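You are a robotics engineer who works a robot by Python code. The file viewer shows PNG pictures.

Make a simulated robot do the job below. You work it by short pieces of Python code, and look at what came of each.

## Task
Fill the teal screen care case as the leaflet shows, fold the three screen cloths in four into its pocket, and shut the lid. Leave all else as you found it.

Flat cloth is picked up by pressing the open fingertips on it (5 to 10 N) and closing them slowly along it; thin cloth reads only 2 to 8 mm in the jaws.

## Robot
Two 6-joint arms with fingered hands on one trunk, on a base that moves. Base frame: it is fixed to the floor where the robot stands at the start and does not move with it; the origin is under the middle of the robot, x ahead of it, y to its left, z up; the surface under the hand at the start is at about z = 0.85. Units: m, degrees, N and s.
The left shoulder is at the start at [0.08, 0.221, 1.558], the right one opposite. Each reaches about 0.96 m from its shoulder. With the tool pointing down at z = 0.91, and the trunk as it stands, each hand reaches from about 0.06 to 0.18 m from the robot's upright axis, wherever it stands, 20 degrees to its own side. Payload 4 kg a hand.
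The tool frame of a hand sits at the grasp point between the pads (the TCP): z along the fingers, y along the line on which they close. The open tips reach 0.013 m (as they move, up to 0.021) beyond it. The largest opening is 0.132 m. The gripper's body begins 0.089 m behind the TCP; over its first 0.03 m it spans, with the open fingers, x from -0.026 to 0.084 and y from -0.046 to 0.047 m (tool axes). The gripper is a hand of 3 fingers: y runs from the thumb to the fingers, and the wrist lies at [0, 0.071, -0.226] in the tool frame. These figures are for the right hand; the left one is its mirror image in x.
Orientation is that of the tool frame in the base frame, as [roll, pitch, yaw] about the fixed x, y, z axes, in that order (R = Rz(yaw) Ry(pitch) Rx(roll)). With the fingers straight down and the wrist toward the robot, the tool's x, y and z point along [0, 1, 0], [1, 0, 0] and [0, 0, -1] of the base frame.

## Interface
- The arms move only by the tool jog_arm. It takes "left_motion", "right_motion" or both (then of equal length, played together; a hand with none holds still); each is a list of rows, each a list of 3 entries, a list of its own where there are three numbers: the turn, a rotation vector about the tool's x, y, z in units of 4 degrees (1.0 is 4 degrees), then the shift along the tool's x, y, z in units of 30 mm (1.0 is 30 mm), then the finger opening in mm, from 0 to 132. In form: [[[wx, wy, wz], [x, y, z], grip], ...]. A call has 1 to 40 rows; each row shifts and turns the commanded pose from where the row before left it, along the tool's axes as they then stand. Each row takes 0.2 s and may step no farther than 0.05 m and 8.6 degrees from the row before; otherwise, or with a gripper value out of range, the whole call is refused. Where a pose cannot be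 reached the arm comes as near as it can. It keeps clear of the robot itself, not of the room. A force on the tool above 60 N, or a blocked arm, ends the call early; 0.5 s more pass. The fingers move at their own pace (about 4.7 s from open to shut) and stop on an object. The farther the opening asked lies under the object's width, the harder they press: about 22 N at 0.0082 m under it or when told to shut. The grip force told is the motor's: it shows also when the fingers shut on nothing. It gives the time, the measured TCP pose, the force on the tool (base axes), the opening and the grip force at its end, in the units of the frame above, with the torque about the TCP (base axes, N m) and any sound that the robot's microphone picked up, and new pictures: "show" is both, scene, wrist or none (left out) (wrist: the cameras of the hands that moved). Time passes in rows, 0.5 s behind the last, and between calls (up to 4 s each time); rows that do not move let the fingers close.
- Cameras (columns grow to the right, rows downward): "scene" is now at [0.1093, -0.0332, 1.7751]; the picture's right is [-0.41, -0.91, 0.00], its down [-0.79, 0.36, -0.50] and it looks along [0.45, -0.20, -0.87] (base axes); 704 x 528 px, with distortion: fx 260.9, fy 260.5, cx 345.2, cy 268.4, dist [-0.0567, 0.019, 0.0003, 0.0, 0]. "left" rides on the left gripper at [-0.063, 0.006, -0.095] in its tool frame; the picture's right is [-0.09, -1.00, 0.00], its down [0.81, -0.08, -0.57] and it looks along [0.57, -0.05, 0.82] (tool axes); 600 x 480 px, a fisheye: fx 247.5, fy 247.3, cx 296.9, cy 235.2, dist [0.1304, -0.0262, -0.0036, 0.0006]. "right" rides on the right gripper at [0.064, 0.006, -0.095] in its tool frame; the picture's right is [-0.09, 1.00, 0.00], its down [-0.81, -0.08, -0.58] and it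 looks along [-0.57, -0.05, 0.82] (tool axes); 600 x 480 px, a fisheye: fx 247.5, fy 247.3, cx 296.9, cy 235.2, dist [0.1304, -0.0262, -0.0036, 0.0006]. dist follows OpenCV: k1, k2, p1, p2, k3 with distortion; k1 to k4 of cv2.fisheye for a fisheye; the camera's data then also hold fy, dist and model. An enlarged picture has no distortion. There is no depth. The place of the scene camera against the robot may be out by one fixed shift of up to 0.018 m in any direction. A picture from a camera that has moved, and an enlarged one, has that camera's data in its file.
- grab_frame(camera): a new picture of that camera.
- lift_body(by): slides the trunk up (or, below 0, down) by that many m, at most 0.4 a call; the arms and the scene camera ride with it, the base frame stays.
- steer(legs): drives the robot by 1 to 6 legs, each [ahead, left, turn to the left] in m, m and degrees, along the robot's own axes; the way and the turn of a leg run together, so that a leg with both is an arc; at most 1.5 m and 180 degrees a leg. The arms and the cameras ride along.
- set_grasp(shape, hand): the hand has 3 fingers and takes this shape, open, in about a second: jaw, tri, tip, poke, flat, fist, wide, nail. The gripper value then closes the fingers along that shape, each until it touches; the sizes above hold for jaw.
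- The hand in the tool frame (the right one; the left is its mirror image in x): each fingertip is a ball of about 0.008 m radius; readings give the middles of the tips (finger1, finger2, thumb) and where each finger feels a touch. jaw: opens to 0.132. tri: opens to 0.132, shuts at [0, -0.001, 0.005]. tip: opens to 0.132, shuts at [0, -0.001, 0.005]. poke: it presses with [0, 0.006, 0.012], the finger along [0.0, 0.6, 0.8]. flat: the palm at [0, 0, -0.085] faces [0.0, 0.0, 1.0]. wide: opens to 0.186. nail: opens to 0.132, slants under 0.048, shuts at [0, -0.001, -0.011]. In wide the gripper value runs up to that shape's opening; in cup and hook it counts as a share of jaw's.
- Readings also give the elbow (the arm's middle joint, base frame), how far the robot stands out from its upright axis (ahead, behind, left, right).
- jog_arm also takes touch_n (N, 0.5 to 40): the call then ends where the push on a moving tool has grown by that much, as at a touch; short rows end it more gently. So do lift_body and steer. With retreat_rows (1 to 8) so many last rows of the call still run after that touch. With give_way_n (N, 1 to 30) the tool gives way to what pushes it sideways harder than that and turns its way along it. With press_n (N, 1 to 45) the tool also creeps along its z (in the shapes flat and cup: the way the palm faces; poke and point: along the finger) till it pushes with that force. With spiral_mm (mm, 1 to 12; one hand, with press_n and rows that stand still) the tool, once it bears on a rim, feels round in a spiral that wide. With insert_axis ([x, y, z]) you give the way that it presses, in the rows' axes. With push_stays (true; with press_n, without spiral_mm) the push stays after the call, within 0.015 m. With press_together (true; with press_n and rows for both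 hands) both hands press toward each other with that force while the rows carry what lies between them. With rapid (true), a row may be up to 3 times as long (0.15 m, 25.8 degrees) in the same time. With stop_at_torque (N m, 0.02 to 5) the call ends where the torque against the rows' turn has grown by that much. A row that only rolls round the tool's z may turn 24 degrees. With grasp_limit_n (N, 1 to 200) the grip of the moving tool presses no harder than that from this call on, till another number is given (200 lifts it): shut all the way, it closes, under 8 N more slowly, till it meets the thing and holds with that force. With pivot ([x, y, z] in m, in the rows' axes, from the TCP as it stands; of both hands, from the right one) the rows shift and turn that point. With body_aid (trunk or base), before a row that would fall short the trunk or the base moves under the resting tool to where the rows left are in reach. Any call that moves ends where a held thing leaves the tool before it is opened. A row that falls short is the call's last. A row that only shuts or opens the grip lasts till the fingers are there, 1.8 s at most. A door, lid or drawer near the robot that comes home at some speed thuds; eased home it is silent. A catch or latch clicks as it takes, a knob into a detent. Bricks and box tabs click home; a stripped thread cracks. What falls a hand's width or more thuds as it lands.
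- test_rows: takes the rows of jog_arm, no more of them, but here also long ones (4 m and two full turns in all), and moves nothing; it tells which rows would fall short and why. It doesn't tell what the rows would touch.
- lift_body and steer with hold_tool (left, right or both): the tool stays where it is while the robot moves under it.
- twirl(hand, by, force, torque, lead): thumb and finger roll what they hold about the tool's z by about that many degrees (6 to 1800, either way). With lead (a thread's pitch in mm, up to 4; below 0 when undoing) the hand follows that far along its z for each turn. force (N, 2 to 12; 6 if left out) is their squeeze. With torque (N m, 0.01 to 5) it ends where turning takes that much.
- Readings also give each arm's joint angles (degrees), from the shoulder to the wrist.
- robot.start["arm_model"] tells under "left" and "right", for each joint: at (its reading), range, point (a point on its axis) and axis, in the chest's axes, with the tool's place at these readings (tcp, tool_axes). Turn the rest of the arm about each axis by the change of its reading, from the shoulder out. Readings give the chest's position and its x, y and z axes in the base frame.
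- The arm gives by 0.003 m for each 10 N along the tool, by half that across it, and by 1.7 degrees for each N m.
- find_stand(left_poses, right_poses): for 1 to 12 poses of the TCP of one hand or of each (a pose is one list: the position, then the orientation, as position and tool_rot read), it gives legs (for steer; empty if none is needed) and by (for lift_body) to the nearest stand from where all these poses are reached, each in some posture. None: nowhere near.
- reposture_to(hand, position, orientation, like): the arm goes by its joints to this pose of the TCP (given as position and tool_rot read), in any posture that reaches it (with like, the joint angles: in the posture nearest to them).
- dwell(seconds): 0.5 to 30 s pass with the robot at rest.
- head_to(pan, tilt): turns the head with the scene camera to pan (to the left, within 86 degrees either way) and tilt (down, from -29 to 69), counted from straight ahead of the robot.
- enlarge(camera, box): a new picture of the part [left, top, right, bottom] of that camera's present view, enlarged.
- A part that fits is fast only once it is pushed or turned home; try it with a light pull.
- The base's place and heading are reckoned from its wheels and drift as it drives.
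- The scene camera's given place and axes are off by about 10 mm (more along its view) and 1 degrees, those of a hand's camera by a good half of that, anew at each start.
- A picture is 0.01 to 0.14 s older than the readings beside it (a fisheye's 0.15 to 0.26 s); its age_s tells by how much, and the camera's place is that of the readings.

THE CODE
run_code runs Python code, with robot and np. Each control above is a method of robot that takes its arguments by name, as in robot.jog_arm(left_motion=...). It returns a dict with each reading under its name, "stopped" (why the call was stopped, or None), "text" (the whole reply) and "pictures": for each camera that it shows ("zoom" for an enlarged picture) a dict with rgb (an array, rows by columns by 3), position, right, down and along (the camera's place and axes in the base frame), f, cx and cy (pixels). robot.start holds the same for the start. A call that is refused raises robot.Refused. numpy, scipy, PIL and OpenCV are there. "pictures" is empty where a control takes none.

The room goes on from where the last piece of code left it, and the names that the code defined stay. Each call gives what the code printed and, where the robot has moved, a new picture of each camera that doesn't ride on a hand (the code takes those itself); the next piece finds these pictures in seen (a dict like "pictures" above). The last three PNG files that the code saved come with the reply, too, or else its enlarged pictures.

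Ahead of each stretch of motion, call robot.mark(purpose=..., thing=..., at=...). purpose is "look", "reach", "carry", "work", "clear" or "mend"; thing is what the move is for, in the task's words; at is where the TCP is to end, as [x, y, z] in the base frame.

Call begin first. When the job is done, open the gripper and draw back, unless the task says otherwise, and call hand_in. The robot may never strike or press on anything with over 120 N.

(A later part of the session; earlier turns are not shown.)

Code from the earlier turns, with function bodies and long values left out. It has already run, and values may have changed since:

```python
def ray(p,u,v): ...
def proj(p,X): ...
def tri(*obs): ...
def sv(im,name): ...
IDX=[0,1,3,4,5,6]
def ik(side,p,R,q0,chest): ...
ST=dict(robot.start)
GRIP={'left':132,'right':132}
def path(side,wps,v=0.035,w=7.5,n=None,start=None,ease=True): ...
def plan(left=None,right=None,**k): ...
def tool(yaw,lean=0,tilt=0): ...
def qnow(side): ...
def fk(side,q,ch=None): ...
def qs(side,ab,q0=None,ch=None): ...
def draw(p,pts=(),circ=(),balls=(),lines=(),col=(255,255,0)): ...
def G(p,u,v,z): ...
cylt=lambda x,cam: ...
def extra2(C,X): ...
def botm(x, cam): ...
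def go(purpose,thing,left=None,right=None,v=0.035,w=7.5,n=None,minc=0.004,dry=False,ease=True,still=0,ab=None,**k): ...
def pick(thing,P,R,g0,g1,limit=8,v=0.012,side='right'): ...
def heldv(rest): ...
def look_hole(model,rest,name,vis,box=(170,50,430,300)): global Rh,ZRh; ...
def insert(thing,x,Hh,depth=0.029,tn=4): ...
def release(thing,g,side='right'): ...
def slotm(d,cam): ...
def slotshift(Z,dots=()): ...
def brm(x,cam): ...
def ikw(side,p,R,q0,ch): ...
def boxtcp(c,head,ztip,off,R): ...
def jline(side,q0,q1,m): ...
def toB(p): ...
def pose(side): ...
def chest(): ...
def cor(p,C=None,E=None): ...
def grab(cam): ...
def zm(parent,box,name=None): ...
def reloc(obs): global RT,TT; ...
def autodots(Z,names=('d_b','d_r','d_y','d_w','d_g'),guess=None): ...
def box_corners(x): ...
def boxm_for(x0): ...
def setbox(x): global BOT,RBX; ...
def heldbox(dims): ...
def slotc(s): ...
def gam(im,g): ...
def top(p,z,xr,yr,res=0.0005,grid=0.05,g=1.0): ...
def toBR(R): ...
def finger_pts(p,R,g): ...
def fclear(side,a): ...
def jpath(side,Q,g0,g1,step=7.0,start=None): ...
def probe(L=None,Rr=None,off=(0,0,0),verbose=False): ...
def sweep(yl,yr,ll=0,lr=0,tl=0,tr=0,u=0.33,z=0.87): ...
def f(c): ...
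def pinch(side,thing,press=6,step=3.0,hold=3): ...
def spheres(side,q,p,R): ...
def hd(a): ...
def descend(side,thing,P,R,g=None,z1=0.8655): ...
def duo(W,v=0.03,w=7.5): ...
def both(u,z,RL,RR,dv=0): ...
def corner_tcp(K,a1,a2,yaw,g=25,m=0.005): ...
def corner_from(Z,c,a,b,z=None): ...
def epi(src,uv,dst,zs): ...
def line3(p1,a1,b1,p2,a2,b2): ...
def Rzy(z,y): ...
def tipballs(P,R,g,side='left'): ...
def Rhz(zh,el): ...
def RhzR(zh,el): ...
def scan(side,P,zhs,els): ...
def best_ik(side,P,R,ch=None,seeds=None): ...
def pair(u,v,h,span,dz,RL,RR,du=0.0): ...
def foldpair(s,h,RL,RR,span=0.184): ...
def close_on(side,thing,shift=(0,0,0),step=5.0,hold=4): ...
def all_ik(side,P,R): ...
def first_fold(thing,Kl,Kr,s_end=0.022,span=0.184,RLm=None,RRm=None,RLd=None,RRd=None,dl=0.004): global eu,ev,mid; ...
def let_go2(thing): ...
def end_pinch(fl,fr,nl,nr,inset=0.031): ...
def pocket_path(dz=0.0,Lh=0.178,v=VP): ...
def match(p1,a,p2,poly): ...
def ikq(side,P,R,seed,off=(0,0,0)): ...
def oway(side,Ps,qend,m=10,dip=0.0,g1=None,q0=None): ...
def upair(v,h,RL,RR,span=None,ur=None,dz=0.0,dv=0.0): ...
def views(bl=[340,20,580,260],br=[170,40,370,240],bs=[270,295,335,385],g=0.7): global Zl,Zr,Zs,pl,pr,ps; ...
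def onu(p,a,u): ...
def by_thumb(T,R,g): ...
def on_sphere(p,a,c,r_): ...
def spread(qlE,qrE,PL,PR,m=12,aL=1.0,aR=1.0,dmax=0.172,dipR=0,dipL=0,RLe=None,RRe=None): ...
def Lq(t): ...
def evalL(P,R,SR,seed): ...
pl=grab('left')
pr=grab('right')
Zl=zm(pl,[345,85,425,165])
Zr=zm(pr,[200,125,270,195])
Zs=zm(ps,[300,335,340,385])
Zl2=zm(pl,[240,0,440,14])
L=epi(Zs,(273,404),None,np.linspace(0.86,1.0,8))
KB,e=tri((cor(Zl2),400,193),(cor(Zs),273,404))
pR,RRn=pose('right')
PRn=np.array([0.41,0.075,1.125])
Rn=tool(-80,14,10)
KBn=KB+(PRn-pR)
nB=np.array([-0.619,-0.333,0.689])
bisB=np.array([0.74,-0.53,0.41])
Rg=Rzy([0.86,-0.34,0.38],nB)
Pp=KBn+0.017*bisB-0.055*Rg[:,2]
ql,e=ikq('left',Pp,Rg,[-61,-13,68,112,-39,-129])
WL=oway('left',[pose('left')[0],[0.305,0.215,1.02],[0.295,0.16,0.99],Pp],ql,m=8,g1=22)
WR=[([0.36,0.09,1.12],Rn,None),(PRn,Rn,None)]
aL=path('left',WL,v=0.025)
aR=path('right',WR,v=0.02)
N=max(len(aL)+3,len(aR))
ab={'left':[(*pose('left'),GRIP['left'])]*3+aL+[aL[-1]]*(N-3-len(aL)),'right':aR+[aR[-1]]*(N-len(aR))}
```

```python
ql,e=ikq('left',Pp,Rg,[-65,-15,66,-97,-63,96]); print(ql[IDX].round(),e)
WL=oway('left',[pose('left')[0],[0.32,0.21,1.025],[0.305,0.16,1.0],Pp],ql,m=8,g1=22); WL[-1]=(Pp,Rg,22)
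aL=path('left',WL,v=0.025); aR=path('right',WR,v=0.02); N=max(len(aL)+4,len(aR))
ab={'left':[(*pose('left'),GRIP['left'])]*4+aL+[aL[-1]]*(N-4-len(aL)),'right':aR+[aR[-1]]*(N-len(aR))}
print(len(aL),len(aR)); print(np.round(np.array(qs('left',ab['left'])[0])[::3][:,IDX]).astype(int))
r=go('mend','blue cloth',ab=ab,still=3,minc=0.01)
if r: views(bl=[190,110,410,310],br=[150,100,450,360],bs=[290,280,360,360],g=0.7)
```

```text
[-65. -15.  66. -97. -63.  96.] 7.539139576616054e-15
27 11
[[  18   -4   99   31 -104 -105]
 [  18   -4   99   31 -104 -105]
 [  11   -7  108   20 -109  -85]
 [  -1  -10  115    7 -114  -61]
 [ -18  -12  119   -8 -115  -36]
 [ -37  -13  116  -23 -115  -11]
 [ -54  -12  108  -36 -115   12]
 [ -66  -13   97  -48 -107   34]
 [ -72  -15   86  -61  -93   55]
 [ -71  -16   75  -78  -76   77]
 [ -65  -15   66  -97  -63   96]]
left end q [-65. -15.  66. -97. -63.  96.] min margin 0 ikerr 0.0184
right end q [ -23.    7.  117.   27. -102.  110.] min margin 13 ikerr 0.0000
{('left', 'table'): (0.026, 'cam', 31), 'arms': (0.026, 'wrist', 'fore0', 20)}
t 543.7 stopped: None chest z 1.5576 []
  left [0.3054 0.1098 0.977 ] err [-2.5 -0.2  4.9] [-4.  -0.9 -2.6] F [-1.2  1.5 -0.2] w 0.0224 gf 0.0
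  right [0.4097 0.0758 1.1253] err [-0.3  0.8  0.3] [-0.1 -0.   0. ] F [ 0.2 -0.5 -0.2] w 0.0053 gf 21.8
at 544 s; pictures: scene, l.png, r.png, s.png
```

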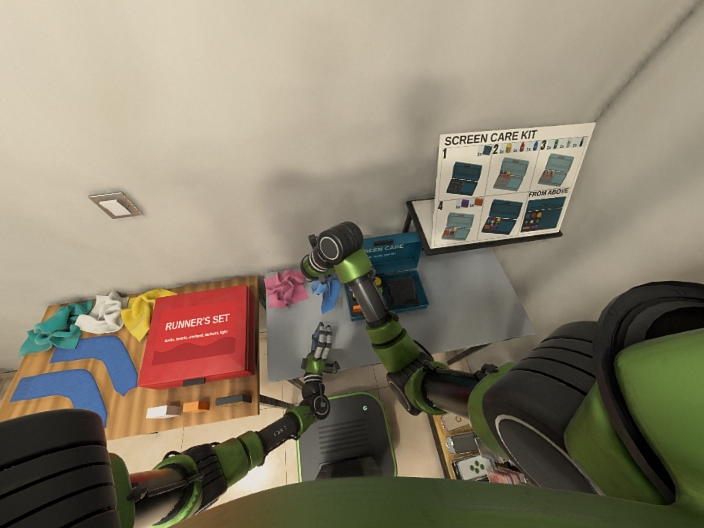

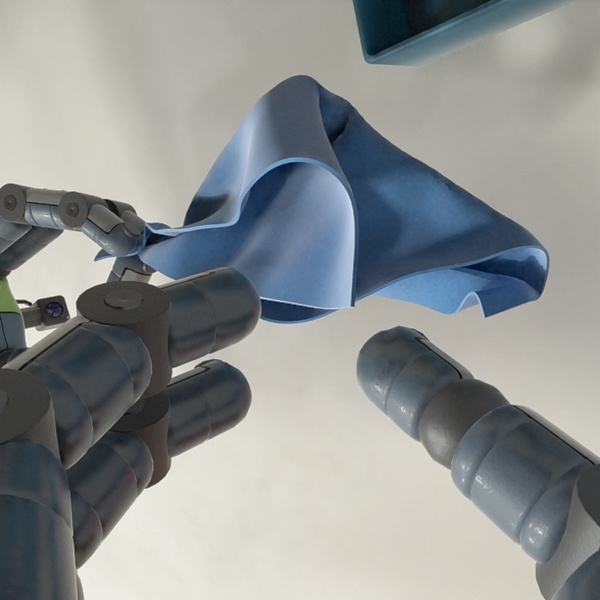

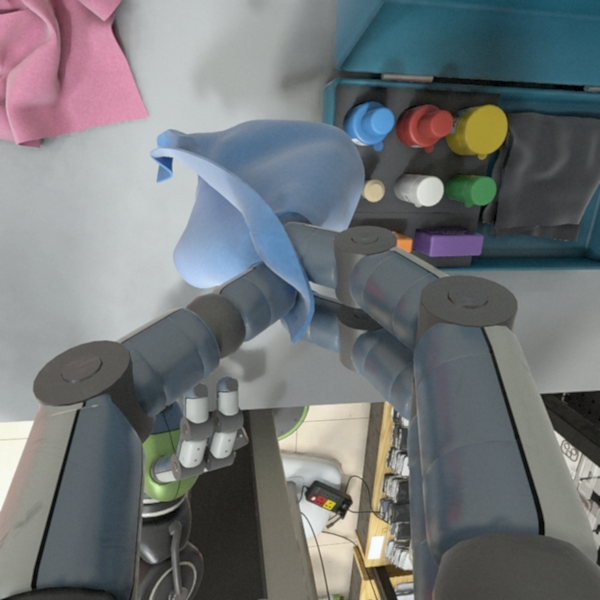

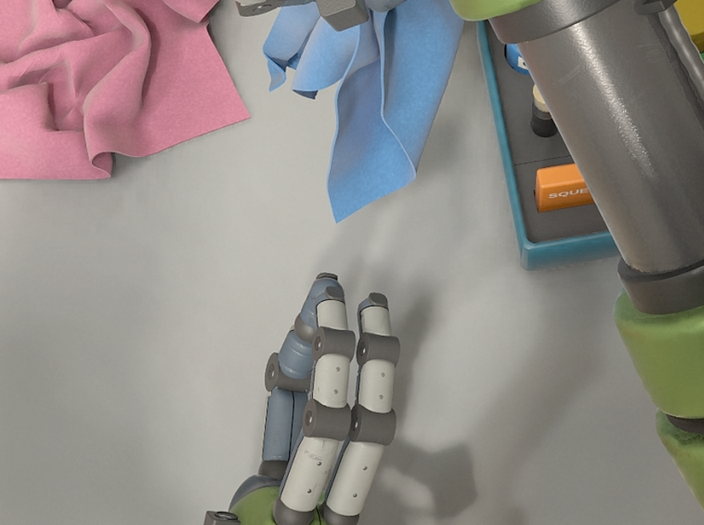

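```python
print(ST['left_joint angles'],pose('left')[0])
KB,e=tri((cor(Zl),355,306),(cor(Zs),336,223)); print(KB,e)
e1p=[(336,223),(328,185),(332,160),(334,120),(338,85)]; e2p=[(336,223),(365,205),(395,190),(416,178)]
for a in [(325,308),(295,304),(265,298)]: print('e1',match(Zl,a,Zs,e1p))
for a in [(355,270),(355,235),(352,200)]: print('e2',match(Zl,a,Zs,e2p))
print(robot.test_rows(left_motion=[[[0,0,0],[0,0,1.0],22]])['text'][:400])
```

```text
[-64.3, -15.5, 0.0, 65.9, -100.9, -60.6, 102.1] [0.3054 0.1098 0.977 ]
[0.3471 0.104  0.9832] [0.0014, 0.0014]
e1 (array([0.3443, 0.1033, 0.9908]), [0.001, 0.001])
e1 (array([0.3467, 0.1025, 1.0016]), [0.0, 0.0])
e1 (array([0.3597, 0.1012, 1.0205]), [0.0, 0.0])
e2 (array([0.3505, 0.0962, 0.9828]), [0.0001, 0.0001])
e2 (array([0.3544, 0.0876, 0.9827]), [0.0002, 0.0002])
e2 (array([0.3576, 0.0784, 0.983 ]), [0.0002, 0.0002])
every row is in reach
left fingertips at the last pose, as now bent (base frame): [[0.329, 0.01, 1.001], [0.337, 0.03, 1.012], [0.354, 0.028, 0.976]]
at 544 s; pictures: scene
```

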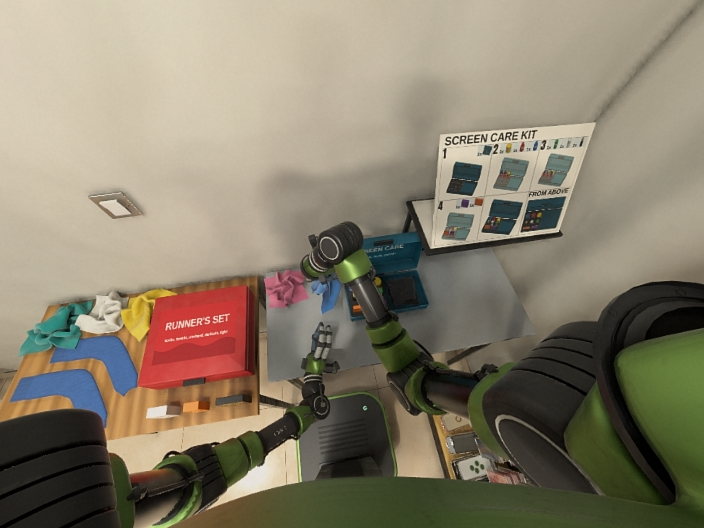

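```python
o,d=ray(cor(Zl),355,306); KB=o+d*((KB-o)@d); print(KB)
bisB=np.array([0.70,-0.54,0.46]); bisB/=np.linalg.norm(bisB)
Rg=Rzy([0.84,-0.34,0.42],[-0.66,-0.33,0.66]); Pg=KB+0.018*bisB-0.005*Rg[:,2]
r=go('mend','blue cloth',left=[(Pg-0.025*Rg[:,2],Rg,22),(Pg,Rg,22)],v=0.009,w=4,still=3)
views(bl=[220,150,380,290],br=[250,170,350,270],bs=[305,290,345,335],g=0.7)
```

```text
[0.3469 0.1054 0.9831]
left end q [ -55.  -11.   64. -105.  -56.   97.] min margin 44 ikerr 0.0000
{('left', 'table'): (0.028, 'body2', 1)}
t 546.1 stopped: None chest z 1.5576 []
  left [0.3559 0.0977 0.9898] err [0.6 0.4 0.4] [-0.1  0.2 -0.1] F [-0.3  1.8 -0.9] w 0.0224 gf 0.0
at 546 s; pictures: scene, l.png, r.png, s.png
```

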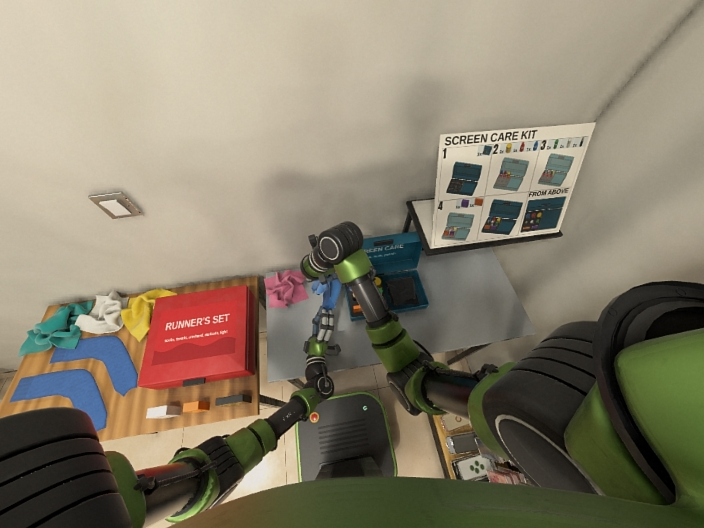

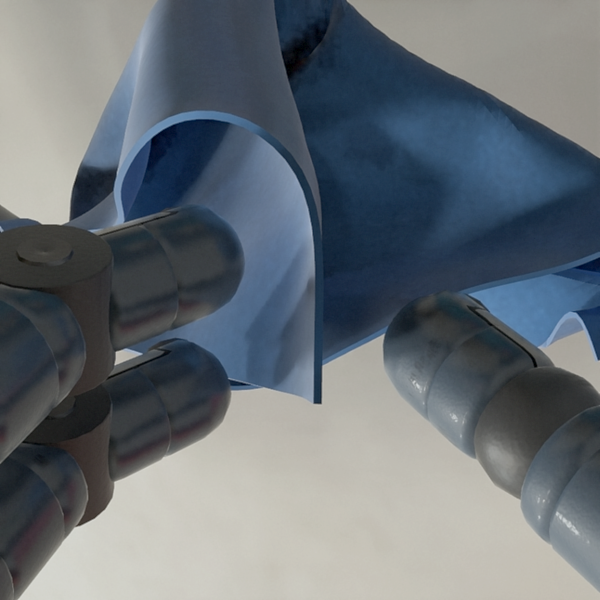

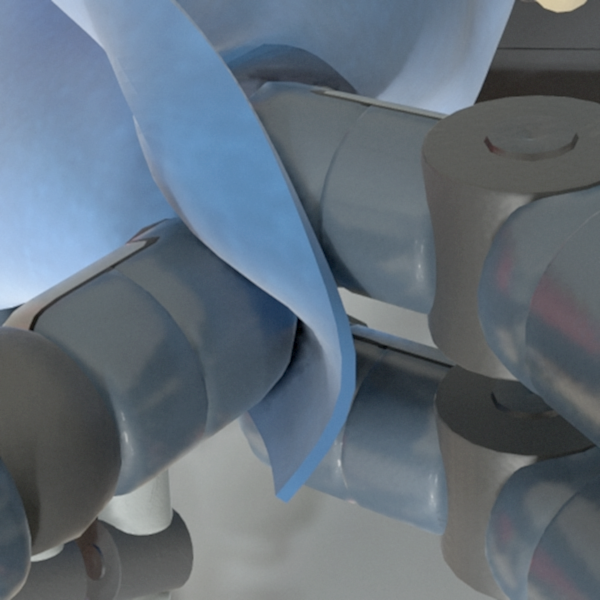

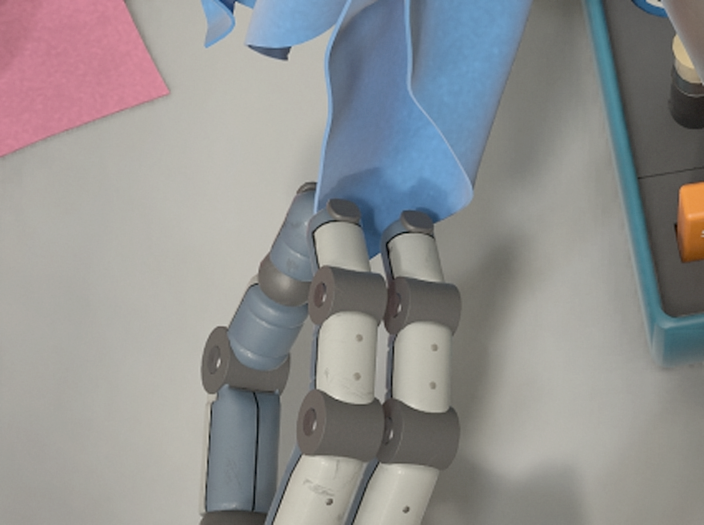

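```python
r=close_on('left','blue cloth',shift=(0,0,0.002)); print(r['left_fingertips'])
views(bl=[220,150,380,290],br=[150,100,450,360],bs=[305,290,345,335],g=0.7)
```

```text
closed None 0.0 22.5
[[-0.0114, 0.0046, 0.0058], [0.012, 0.0036, 0.0059], [-0.0007, -0.0023, 0.0038]]
at 549 s; pictures: scene, l.png, r.png, s.png
```

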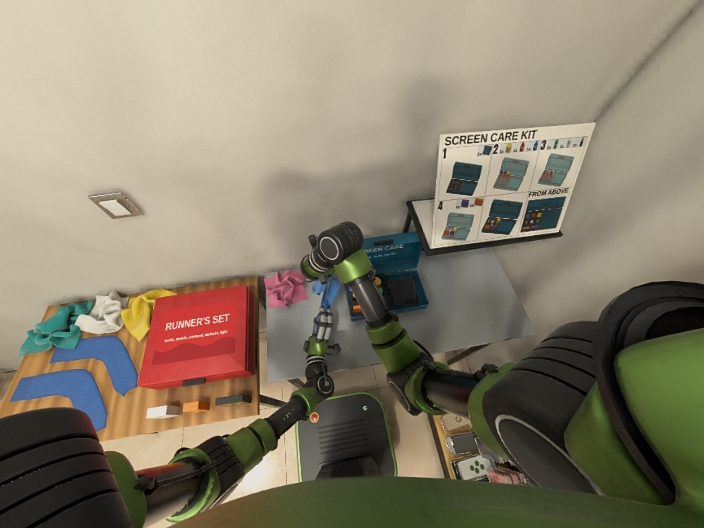

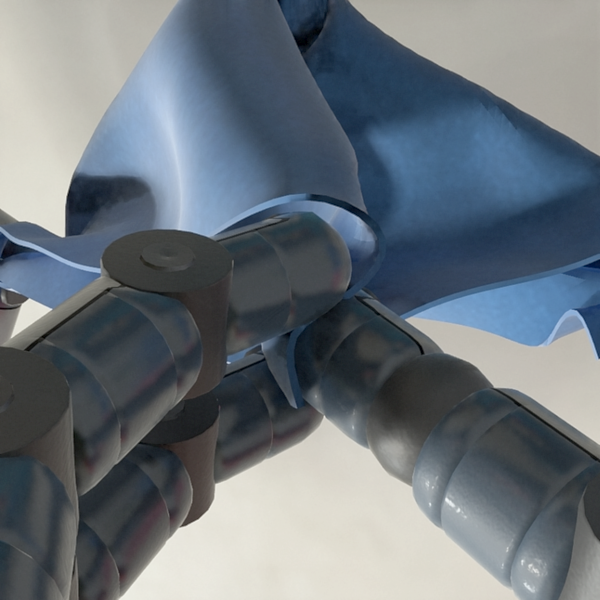

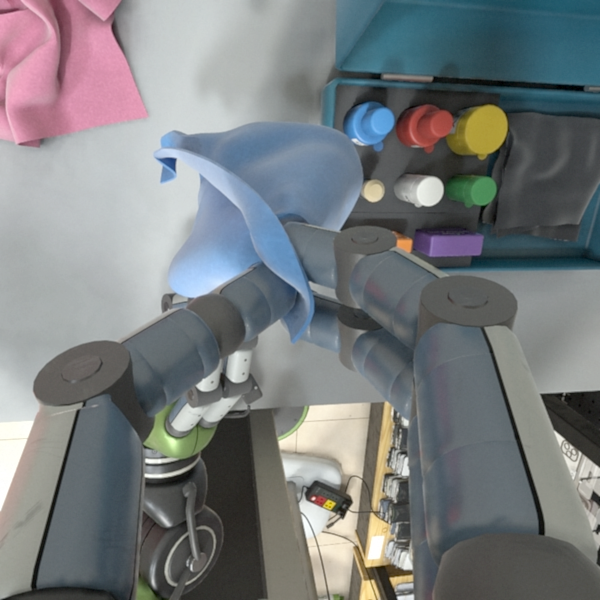

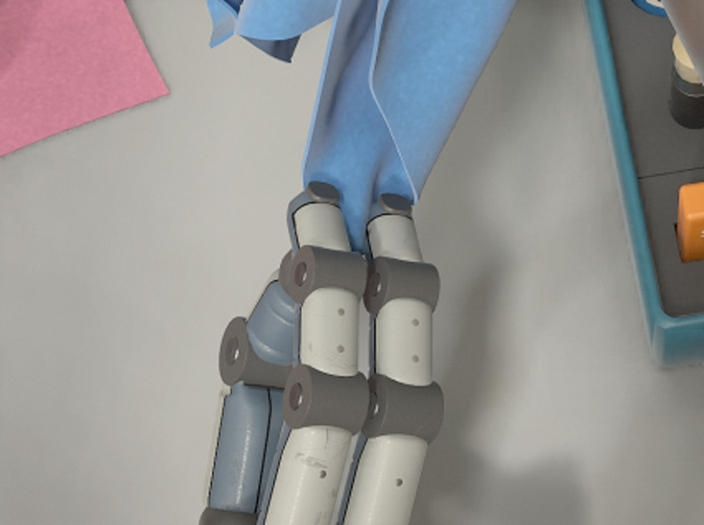

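```python
pL,RLn=pose('left'); pR,RRn=pose('right')
r=go('mend','blue cloth',left=[(pL+[0.0,0.04,0.012],RLn,None)],right=[(pR+[-0.015,0.04,-0.025],RRn,None)],v=0.012)
if r:
    release('blue cloth',20,'right')
    Ph=np.array([0.40,0.165,1.15]); Rh=tool(-5,0,62); ql,e=ikq('left',Ph,Rh,[-39,-5,124,-17,-104,42])
    WL=oway('left',[pose('left')[0],[0.375,0.16,1.06],Ph],ql,m=6); WL[-1]=(Ph,Rh,None)
    Pw=np.array([0.27,0.06,1.0]); Rw=Rhz(22,16); qr,e=ikq('right',Pw,Rw,[-27,-38,108,92,-35,0]); print(qr[IDX].round(),e)
    WR=oway('right',[pose('right')[0],[0.375,0.04,1.10],[0.325,0.01,1.05],Pw],qr,m=8,g1=22); WR[-1]=(Pw,Rw,22)
    aL=path('left',WL,v=0.018,w=5); aR=path('right',WR,v=0.02); N=max(len(aL)+3,len(aR)); print(len(aL),len(aR))
    ab={'left':[(*pose('left'),GRIP['left'])]*3+aL+[aL[-1]]*(N-3-len(aL)),'right':aR+[aR[-1]]*(N-len(aR))}
    go('mend','blue cloth',ab=ab,dry=True)
    views(bl=[150,50,450,330],br=[150,100,450,360],bs=[285,275,355,345],g=0.7)
```

```text
left end q [ -47.  -16.   72. -109.  -49.   97.] min margin 50 ikerr 0.0000
right end q [-29.   6. 114.  24. -96. 113.] min margin 13 ikerr 0.0000
{('left', 'table'): (0.042, 'cam', 1)}
t 551.0 stopped: None chest z 1.5576 []
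  left [0.357  0.1374 1.0029] err [-0.6  0.2  0.3] [ 0.  0. -0.] F [-1.2  0.5 -0.9] w 0.0 gf 22.3
  right [0.3948 0.1154 1.1   ] err [ 0.1 -0.2 -0.1] [-0. -0.  0.] F [ 0.2 -0.7  0.2] w 0.0053 gf 21.8
released 0.0224 None
[-18. -37. 103.  97. -44. -12.] 1.335613769605631e-09
21 15
left end q [ -32.  -12.  131.  -10. -100.   23.] min margin 15 ikerr 0.0000
right end q [-18. -37. 103.  97. -44. -12.] min margin 12 ikerr 0.0000
{'arms': (-0.009, 'wrist', 'cam', 14)}
NOT RUN -0.009 24
at 553 s; pictures: scene, l.png, r.png, s.png
```

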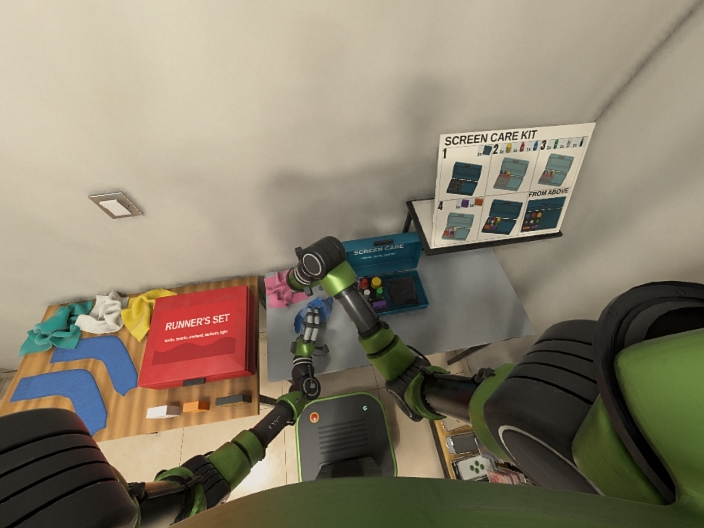

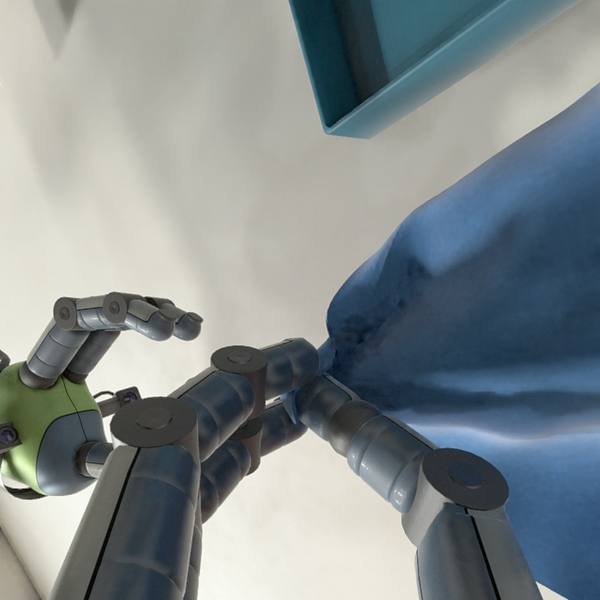

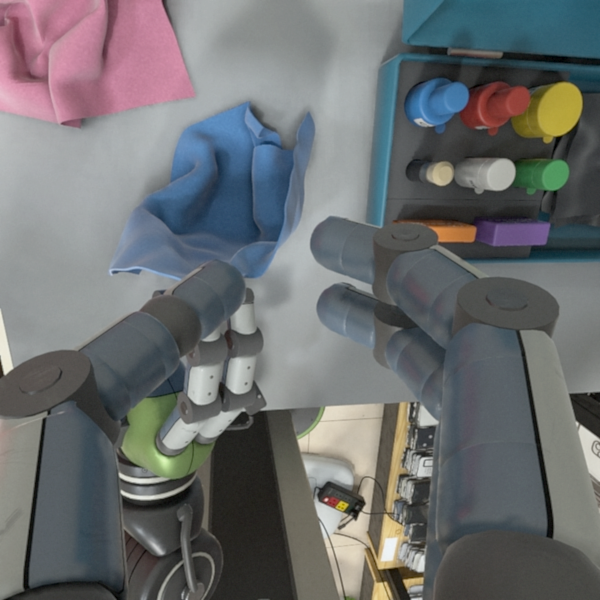

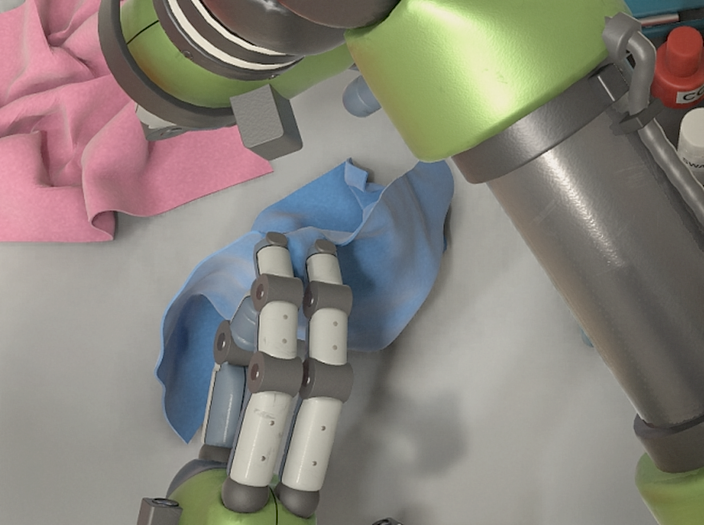

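```python
Ph=np.array([0.40,0.165,1.15]); Rh=tool(-25,0,60); ql,e=ikq('left',Ph,Rh,[-25,-10,128,-5,-100,0])
WL=oway('left',[pose('left')[0],[0.375,0.165,1.06],Ph],ql,m=6); WL[-1]=(Ph,Rh,None)
WR=oway('right',[pose('right')[0],[0.38,0.03,1.10],[0.35,-0.025,1.06],[0.31,0.0,1.02],Pw],qr,m=8,g1=22); WR[-1]=(Pw,Rw,22)
aL=path('left',WL,v=0.018,w=6); aR=path('right',WR,v=0.016); N=max(len(aL)+3,len(aR)); print(len(aL),len(aR))
ab={'left':[(*pose('left'),GRIP['left'])]*3+aL+[aL[-1]]*(N-3-len(aL)),'right':aR+[aR[-1]]*(N-len(aR))}
r=go('mend','blue cloth',ab=ab,still=5,minc=0.015)
if r: views(bl=[330,90,560,300],br=[170,0,430,260],bs=[275,270,345,345],g=0.7)
```

```text
20 21
left end q [ -20.  -12.  133.    2. -101.   -5.] min margin 14 ikerr 0.0000
right end q [-18. -37. 103.  97. -44. -12.] min margin 7 ikerr 0.0000
{'arms': (0.041, 'cam', 'thumbIP', 13)}
right hand would fall short: row 16, 17, 18, 19, 20, 21 (row 16: the arm would meet the robot's body; short by 0.013 m and 3.0 degrees; another posture of the arm reaches the last pose; with body_aid the robot looks for a place from which the rows are in reach)
left fingertips at the last pose, as now bent (base frame): [[0.419, 0.061, 1.149], [0.434, 0.08, 1.15], [0.423, 0.074, 1.145]]
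right fingertips at the last pose, as now bent (base frame): [[0.282, -0.016, 1.01], [0.276, -0.018, 0.987], [0.272, 0.021, 0.999]]
NOT RUN 0.041 28
at 553 s; pictures: scene
```

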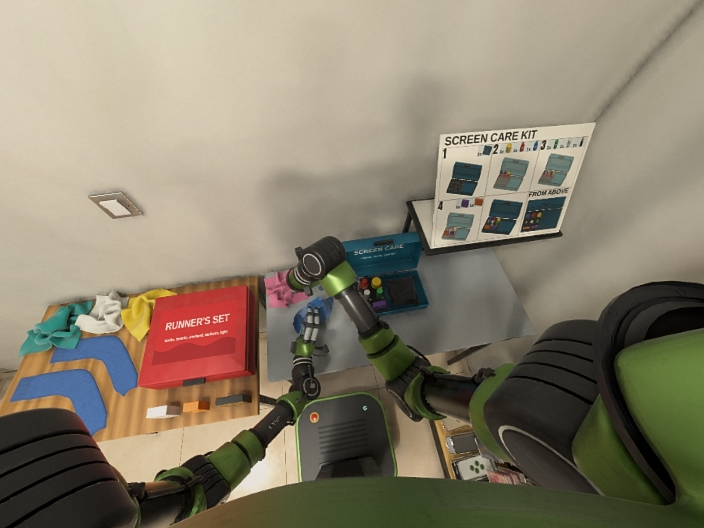

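```python
Pw=np.array([0.29,0.06,1.005]); Rw=Rhz(20,18); qr,e=ikq('right',Pw,Rw,[-27,-38,108,92,-35,0]); print(qr[IDX].round(),e)
WR=oway('right',[pose('right')[0],[0.385,0.035,1.10],[0.37,0.005,1.07],[0.335,0.025,1.03],Pw],qr,m=8,g1=22); WR[-1]=(Pw,Rw,22)
aL=path('left',WL,v=0.018,w=6); aR=path('right',WR,v=0.013); N=max(len(aL)+3,len(aR)); print(len(aL),len(aR))
ab={'left':[(*pose('left'),GRIP['left'])]*3+aL+[aL[-1]]*(N-3-len(aL)),'right':aR+[aR[-1]]*(N-len(aR))}
r=go('mend','blue cloth',ab=ab,still=5,minc=0.015)
if r: views(bl=[330,90,560,300],br=[170,0,430,260],bs=[275,270,345,345],g=0.7)
```

```text
[-19. -36. 105.  93. -41.  -4.] 1.9614378390803924e-11
20 21
left end q [ -20.  -12.  133.    2. -101.   -5.] min margin 14 ikerr 0.0000
right end q [-19. -36. 105.  93. -41.  -4.] min margin 14 ikerr 0.0000
{'arms': (0.002, 'cam', 'thumbIP', 14)}
NOT RUN 0.002 28
at 553 s; pictures: scene
```

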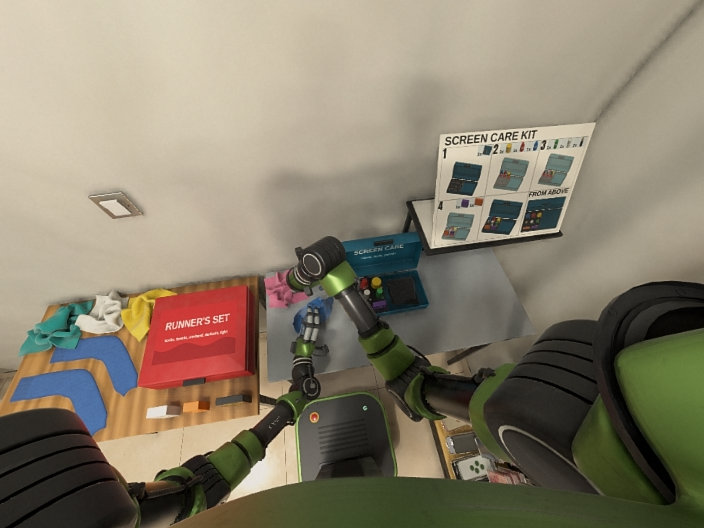

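```python
WL=oway('left',[pose('left')[0],[0.375,0.185,1.06],[0.39,0.185,1.12],Ph],ql,m=6); WL[-1]=(Ph,Rh,None)
aL=path('left',WL,v=0.025,w=7.5); aR=path('right',WR,v=0.011,w=5.5); N=max(len(aL)+1,len(aR)); print(len(aL),len(aR))
ab={'left':[(*pose('left'),GRIP['left'])]*1+aL+[aL[-1]]*(N-1-len(aL)),'right':aR+[aR[-1]]*(N-len(aR))}
r=go('mend','blue cloth',ab=ab,still=2,minc=0.015)
if r: views(bl=[330,90,560,300],br=[170,0,430,260],bs=[275,270,345,345],g=0.7)
```

```text
16 24
left end q [ -20.  -12.  133.    2. -101.   -5.] min margin 14 ikerr 0.0000
right end q [-19. -36. 105.  93. -41.  -4.] min margin 14 ikerr 0.0000
{'arms': (0.035, 'cam', 'thumbIP', 11)}
t 559.4 stopped: None chest z 1.5576 []
  left [0.3991 0.1642 1.1506] err [-0.9 -0.8  0.6] [ 0.5 -0.2  0.4] F [-1.6  1.6  0.7] w 0.0 gf 22.3
  right [0.2896 0.0599 1.0053] err [-0.4 -0.1  0.3] [-0.   0.1  0.5] F [ 1.5 -0.3  0.6] w 0.0228 gf 0.0
at 560 s; pictures: scene, l.png, r.png, s.png
```

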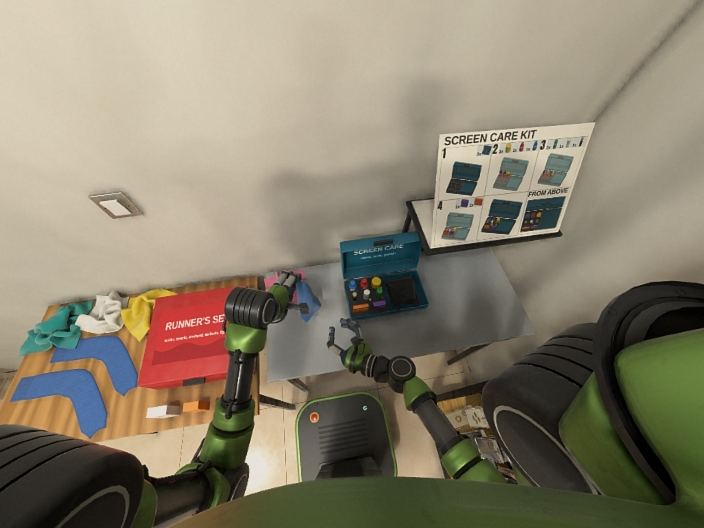

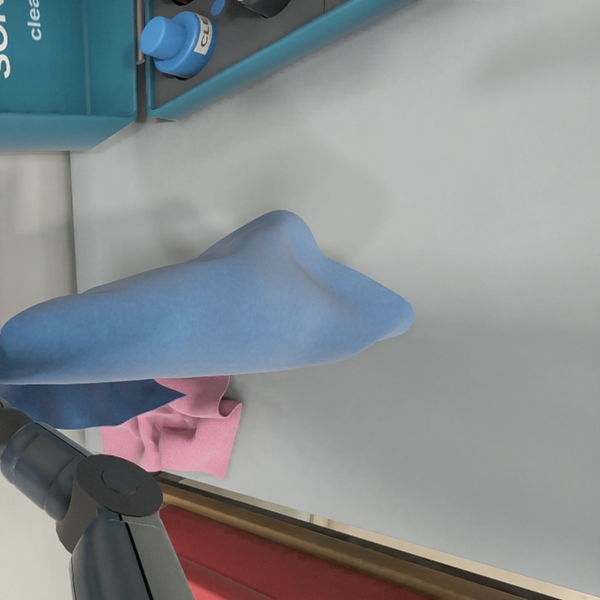

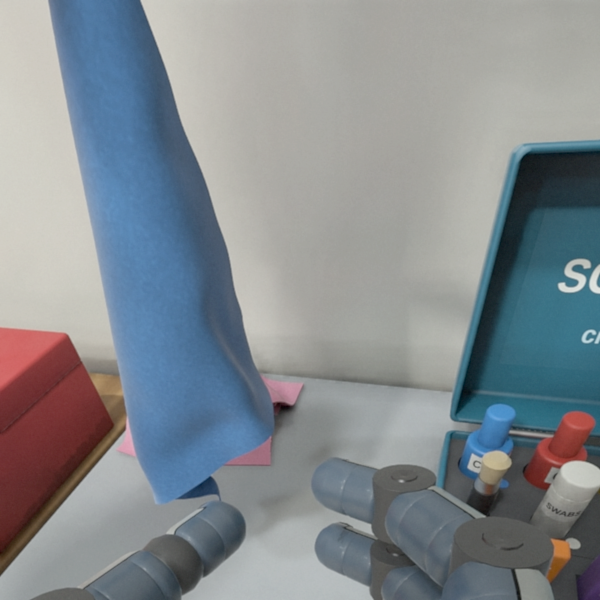

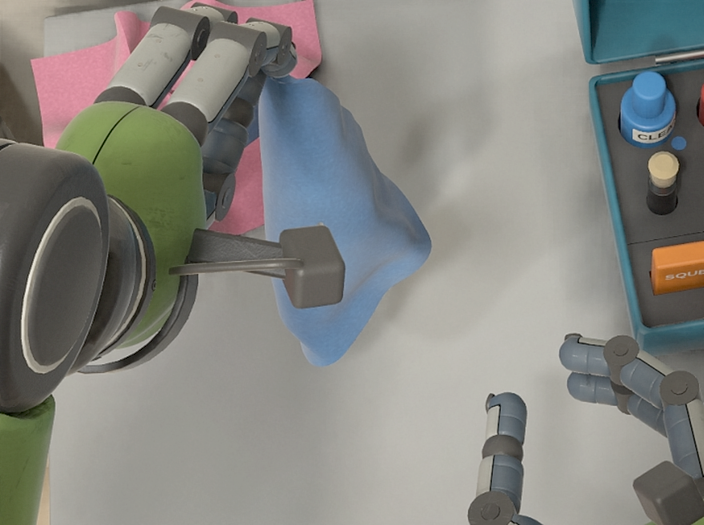

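```python
Zl2=zm(pl,[330,180,440,270]); sv(gam(Zl2['rgb'],0.55),'l.png')
print(on_sphere(Zl,(185,394),pose('left')[0],0.192))
for a in [(185,394),(168,386),(152,380)]: print(a,[G(Zl,*a,z).round(3) for z in (0.95,0.96,0.97)])
print([G(Zl,*a,0.94).round(3) for a in [(412,315),(280,212),(200,262)]],cor(pl)['position'])
Zr2=zm(pr,[200,60,310,240]); sv(gam(Zr2['rgb'],0.7),'r.png')
```

```text
[array([0.2569, 0.1172, 1.2708]), array([0.4306, 0.2031, 0.9652])]
(185, 394) [array([0.439, 0.207, 0.95 ]), array([0.434, 0.205, 0.96 ]), array([0.428, 0.202, 0.97 ])]
(168, 386) [array([0.451, 0.203, 0.95 ]), array([0.445, 0.2  , 0.96 ]), array([0.439, 0.198, 0.97 ])]
(152, 380) [array([0.463, 0.2  , 0.95 ]), array([0.456, 0.197, 0.96 ]), array([0.45 , 0.195, 0.97 ])]
[array([0.345, 0.161, 0.94 ]), array([0.398, 0.104, 0.94 ]), array([0.438, 0.123, 0.94 ])] [0.291  0.1341 1.2109]
at 562 s; pictures: l.png, r.png
```

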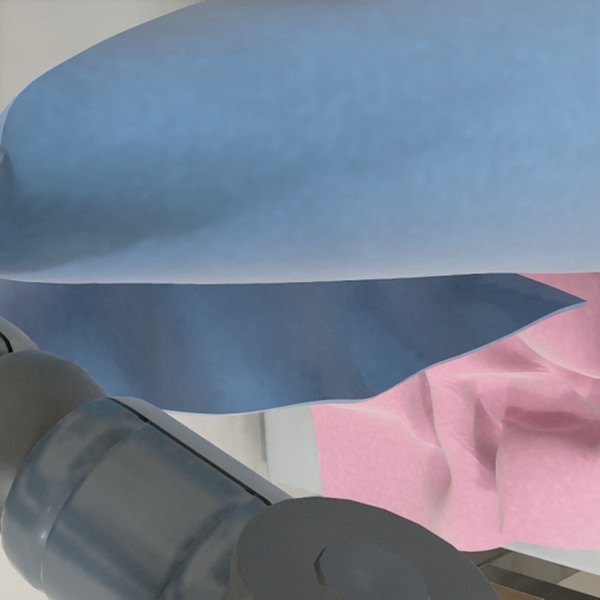

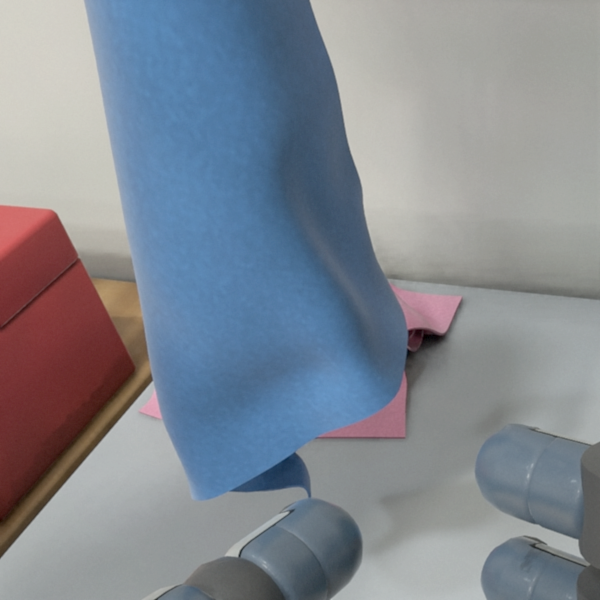

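```python
q=np.array(qnow('left'),float); q[IDX[5]]+=80; Rh=fk('left',q)[1]; Ph=np.array([0.415,0.125,1.15]); ql,e=ik('left',Ph,Rh,q,chest()); print(ql[IDX].round(),e,Rh[:,0].round(2))
WL=oway('left',[pose('left')[0],Ph],ql,m=6); WL[-1]=(Ph,Rh,None)
Pw=np.array([0.30,0.11,0.99]); Rw=Rhz(28,6); qr,e=ikq('right',Pw,Rw,[-27,-30,90,110,-45,-30]); print(qr[IDX].round(),e)
ab=plan(left=WL,right=[(Pw,Rw,20)],w=6.5)
r=go('mend','blue cloth',ab=ab,still=6,minc=0.015)
if r: views(bl=[330,140,500,300],br=[170,40,430,300],bs=[275,270,345,345],g=0.7)
```

```text
[ -40.    6.  118.   -6. -105.   92.] 9.386445423594744e-14 [-0.77  0.55 -0.34]
[-24. -27.  89. 111. -48. -30.] 1.5455539855491023e-08
left end q [ -40.    6.  118.   -6. -105.   92.] min margin 10 ikerr 0.0000
right end q [-24. -27.  89. 111. -48. -30.] min margin 31 ikerr 0.0000
{}
t 566.7 stopped: None chest z 1.5576 []
  left [0.4149 0.1251 1.149 ] err [-0.1  0.1 -1. ] [-0.4 -0.  -0.2] F [-0.1  0.3  0.6] w 0.0 gf 21.9
  right [0.3004 0.1095 0.9902] err [ 0.4 -0.5  0.2] [ 0.1  0.  -0.3] F [1.8 0.2 0.2] w 0.0205 gf 0.0
at 567 s; pictures: scene, l.png, r.png, s.png
```

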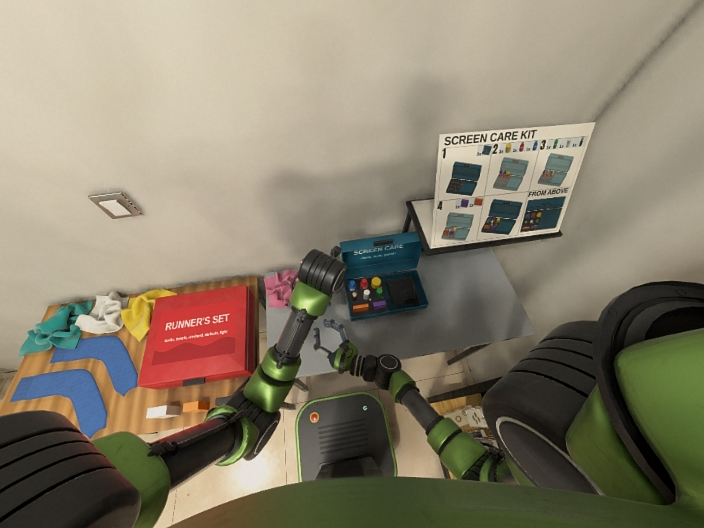

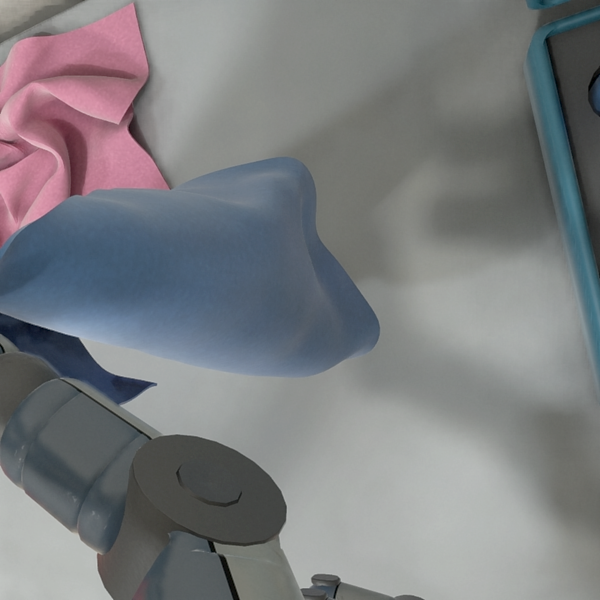

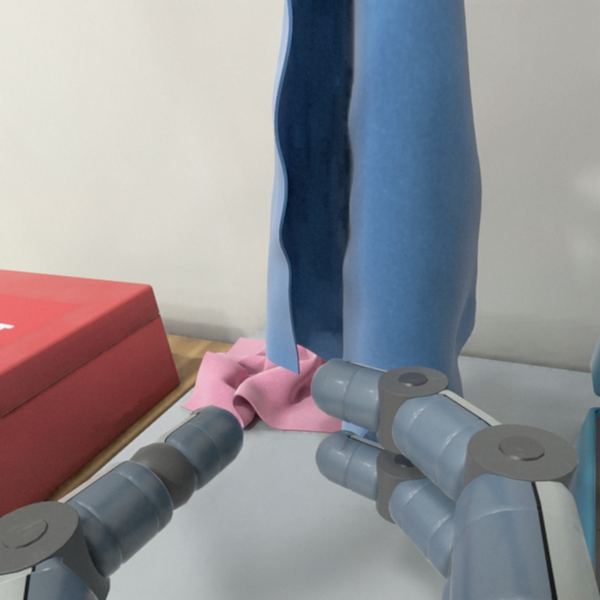

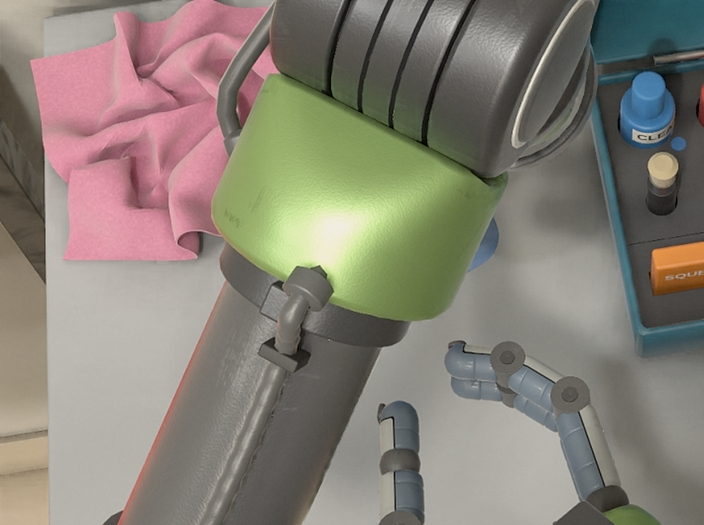

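```python
K,e=tri((cor(Zl),157,384),(cor(Zr),299,373)); print(K,e,np.linalg.norm(K-pose('left')[0]))
for a in [(140,381),(115,374),(95,360),(78,340)]: print('side',a,match(Zl,a,Zr,[(299,373),(280,366),(268,358),(268,345),(300,345),(343,360)]))
for a in [(140,395),(118,406)]: print('held',a,match(Zl,a,Zr,[(299,373),(293,330),(290,280),(282,240),(285,180)]))
print('body',[G(Zl,*a,z).round(3) for a,z in [((300,377),0.96),((200,365),1.0),((380,330),0.94)]],[G(Zr,345,330,z).round(3) for z in (0.96,0.97,0.98)])
Z=zm(pr,[150,0,450,14]); sv(gam(Z['rgb'],0.7),'r.png'); print(proj(cor(Z),pose('left')[0]))
```

```text
[0.3933 0.1497 0.9504] [0.0002, 0.0002] 0.20126605614680473
side (140, 381) (array([0.3955, 0.1567, 0.9501]), [0.0, 0.0])
side (115, 374) (array([0.4001, 0.1675, 0.9498]), [0.0001, 0.0001])
side (95, 360) (array([0.4076, 0.1756, 0.9506]), [0.0, 0.0])
side (78, 340) (array([0.4182, 0.1823, 0.9491]), [0.0006, 0.0006])
held (140, 395) (array([0.3909, 0.1496, 0.9725]), [0.0, 0.0])
held (118, 406) (array([0.3895, 0.1485, 1.0002]), [0.0001, 0.0001])
body [array([0.39 , 0.093, 0.96 ]), array([0.401, 0.117, 1.   ]), array([0.403, 0.068, 0.94 ])] [array([0.426, 0.138, 0.96 ]), array([0.407, 0.13 , 0.97 ]), array([0.387, 0.122, 0.98 ])]
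[[351.0195  53.7145]]
at 569 s; pictures: r.png
```

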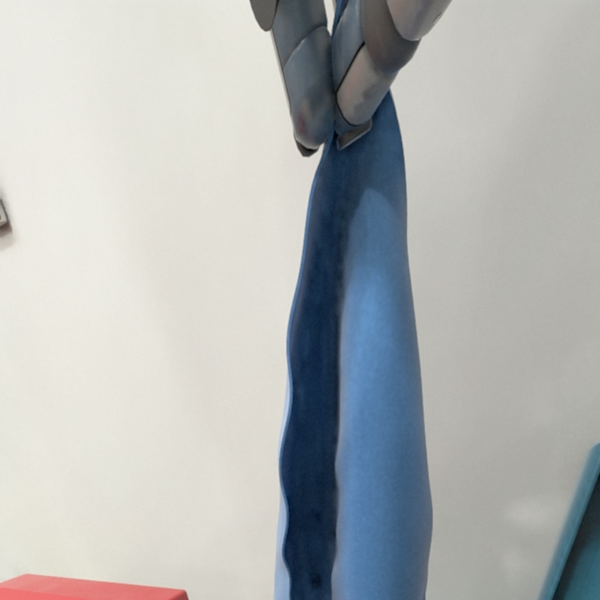

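```python
Rg=Rhz(20,-4); Pp=np.array([0.372,0.148,0.962])
print(ikq('right',Pp,Rg,[-27,-20,80,130,-45,-50]))
r=go('mend','blue cloth',right=[([0.34,0.136,0.972],Rhz(22,0),20),(Pp,Rg,20)],v=0.012,w=4,still=4)
views(bl=[330,190,440,300],br=[210,110,410,310],bs=[275,270,345,345],g=0.6)
sv(gam(draw(Zr,pts=[K]),0.6),'r.png'); sv(gam(draw(Zl,pts=[K]),0.6),'l.png')
```

```text
(array([-33.611 , -10.2247,   0.    ,  63.2896, 142.5212, -46.8602, -63.4112]), np.float64(1.1851956485416297e-13))
right end q [-34. -10.  63. 143. -47. -63.] min margin 21 ikerr 0.0000
{('right', 'table'): (0.043, 'wrist', 9)}
t 571.3 stopped: None chest z 1.5576 []
  right [0.3727 0.1482 0.9624] err [0.7 0.2 0.4] [-0.1  0.1  0.2] F [2.  0.1 0.4] w 0.0205 gf 0.0
at 571 s; pictures: scene, s.png, r.png, l.png
```

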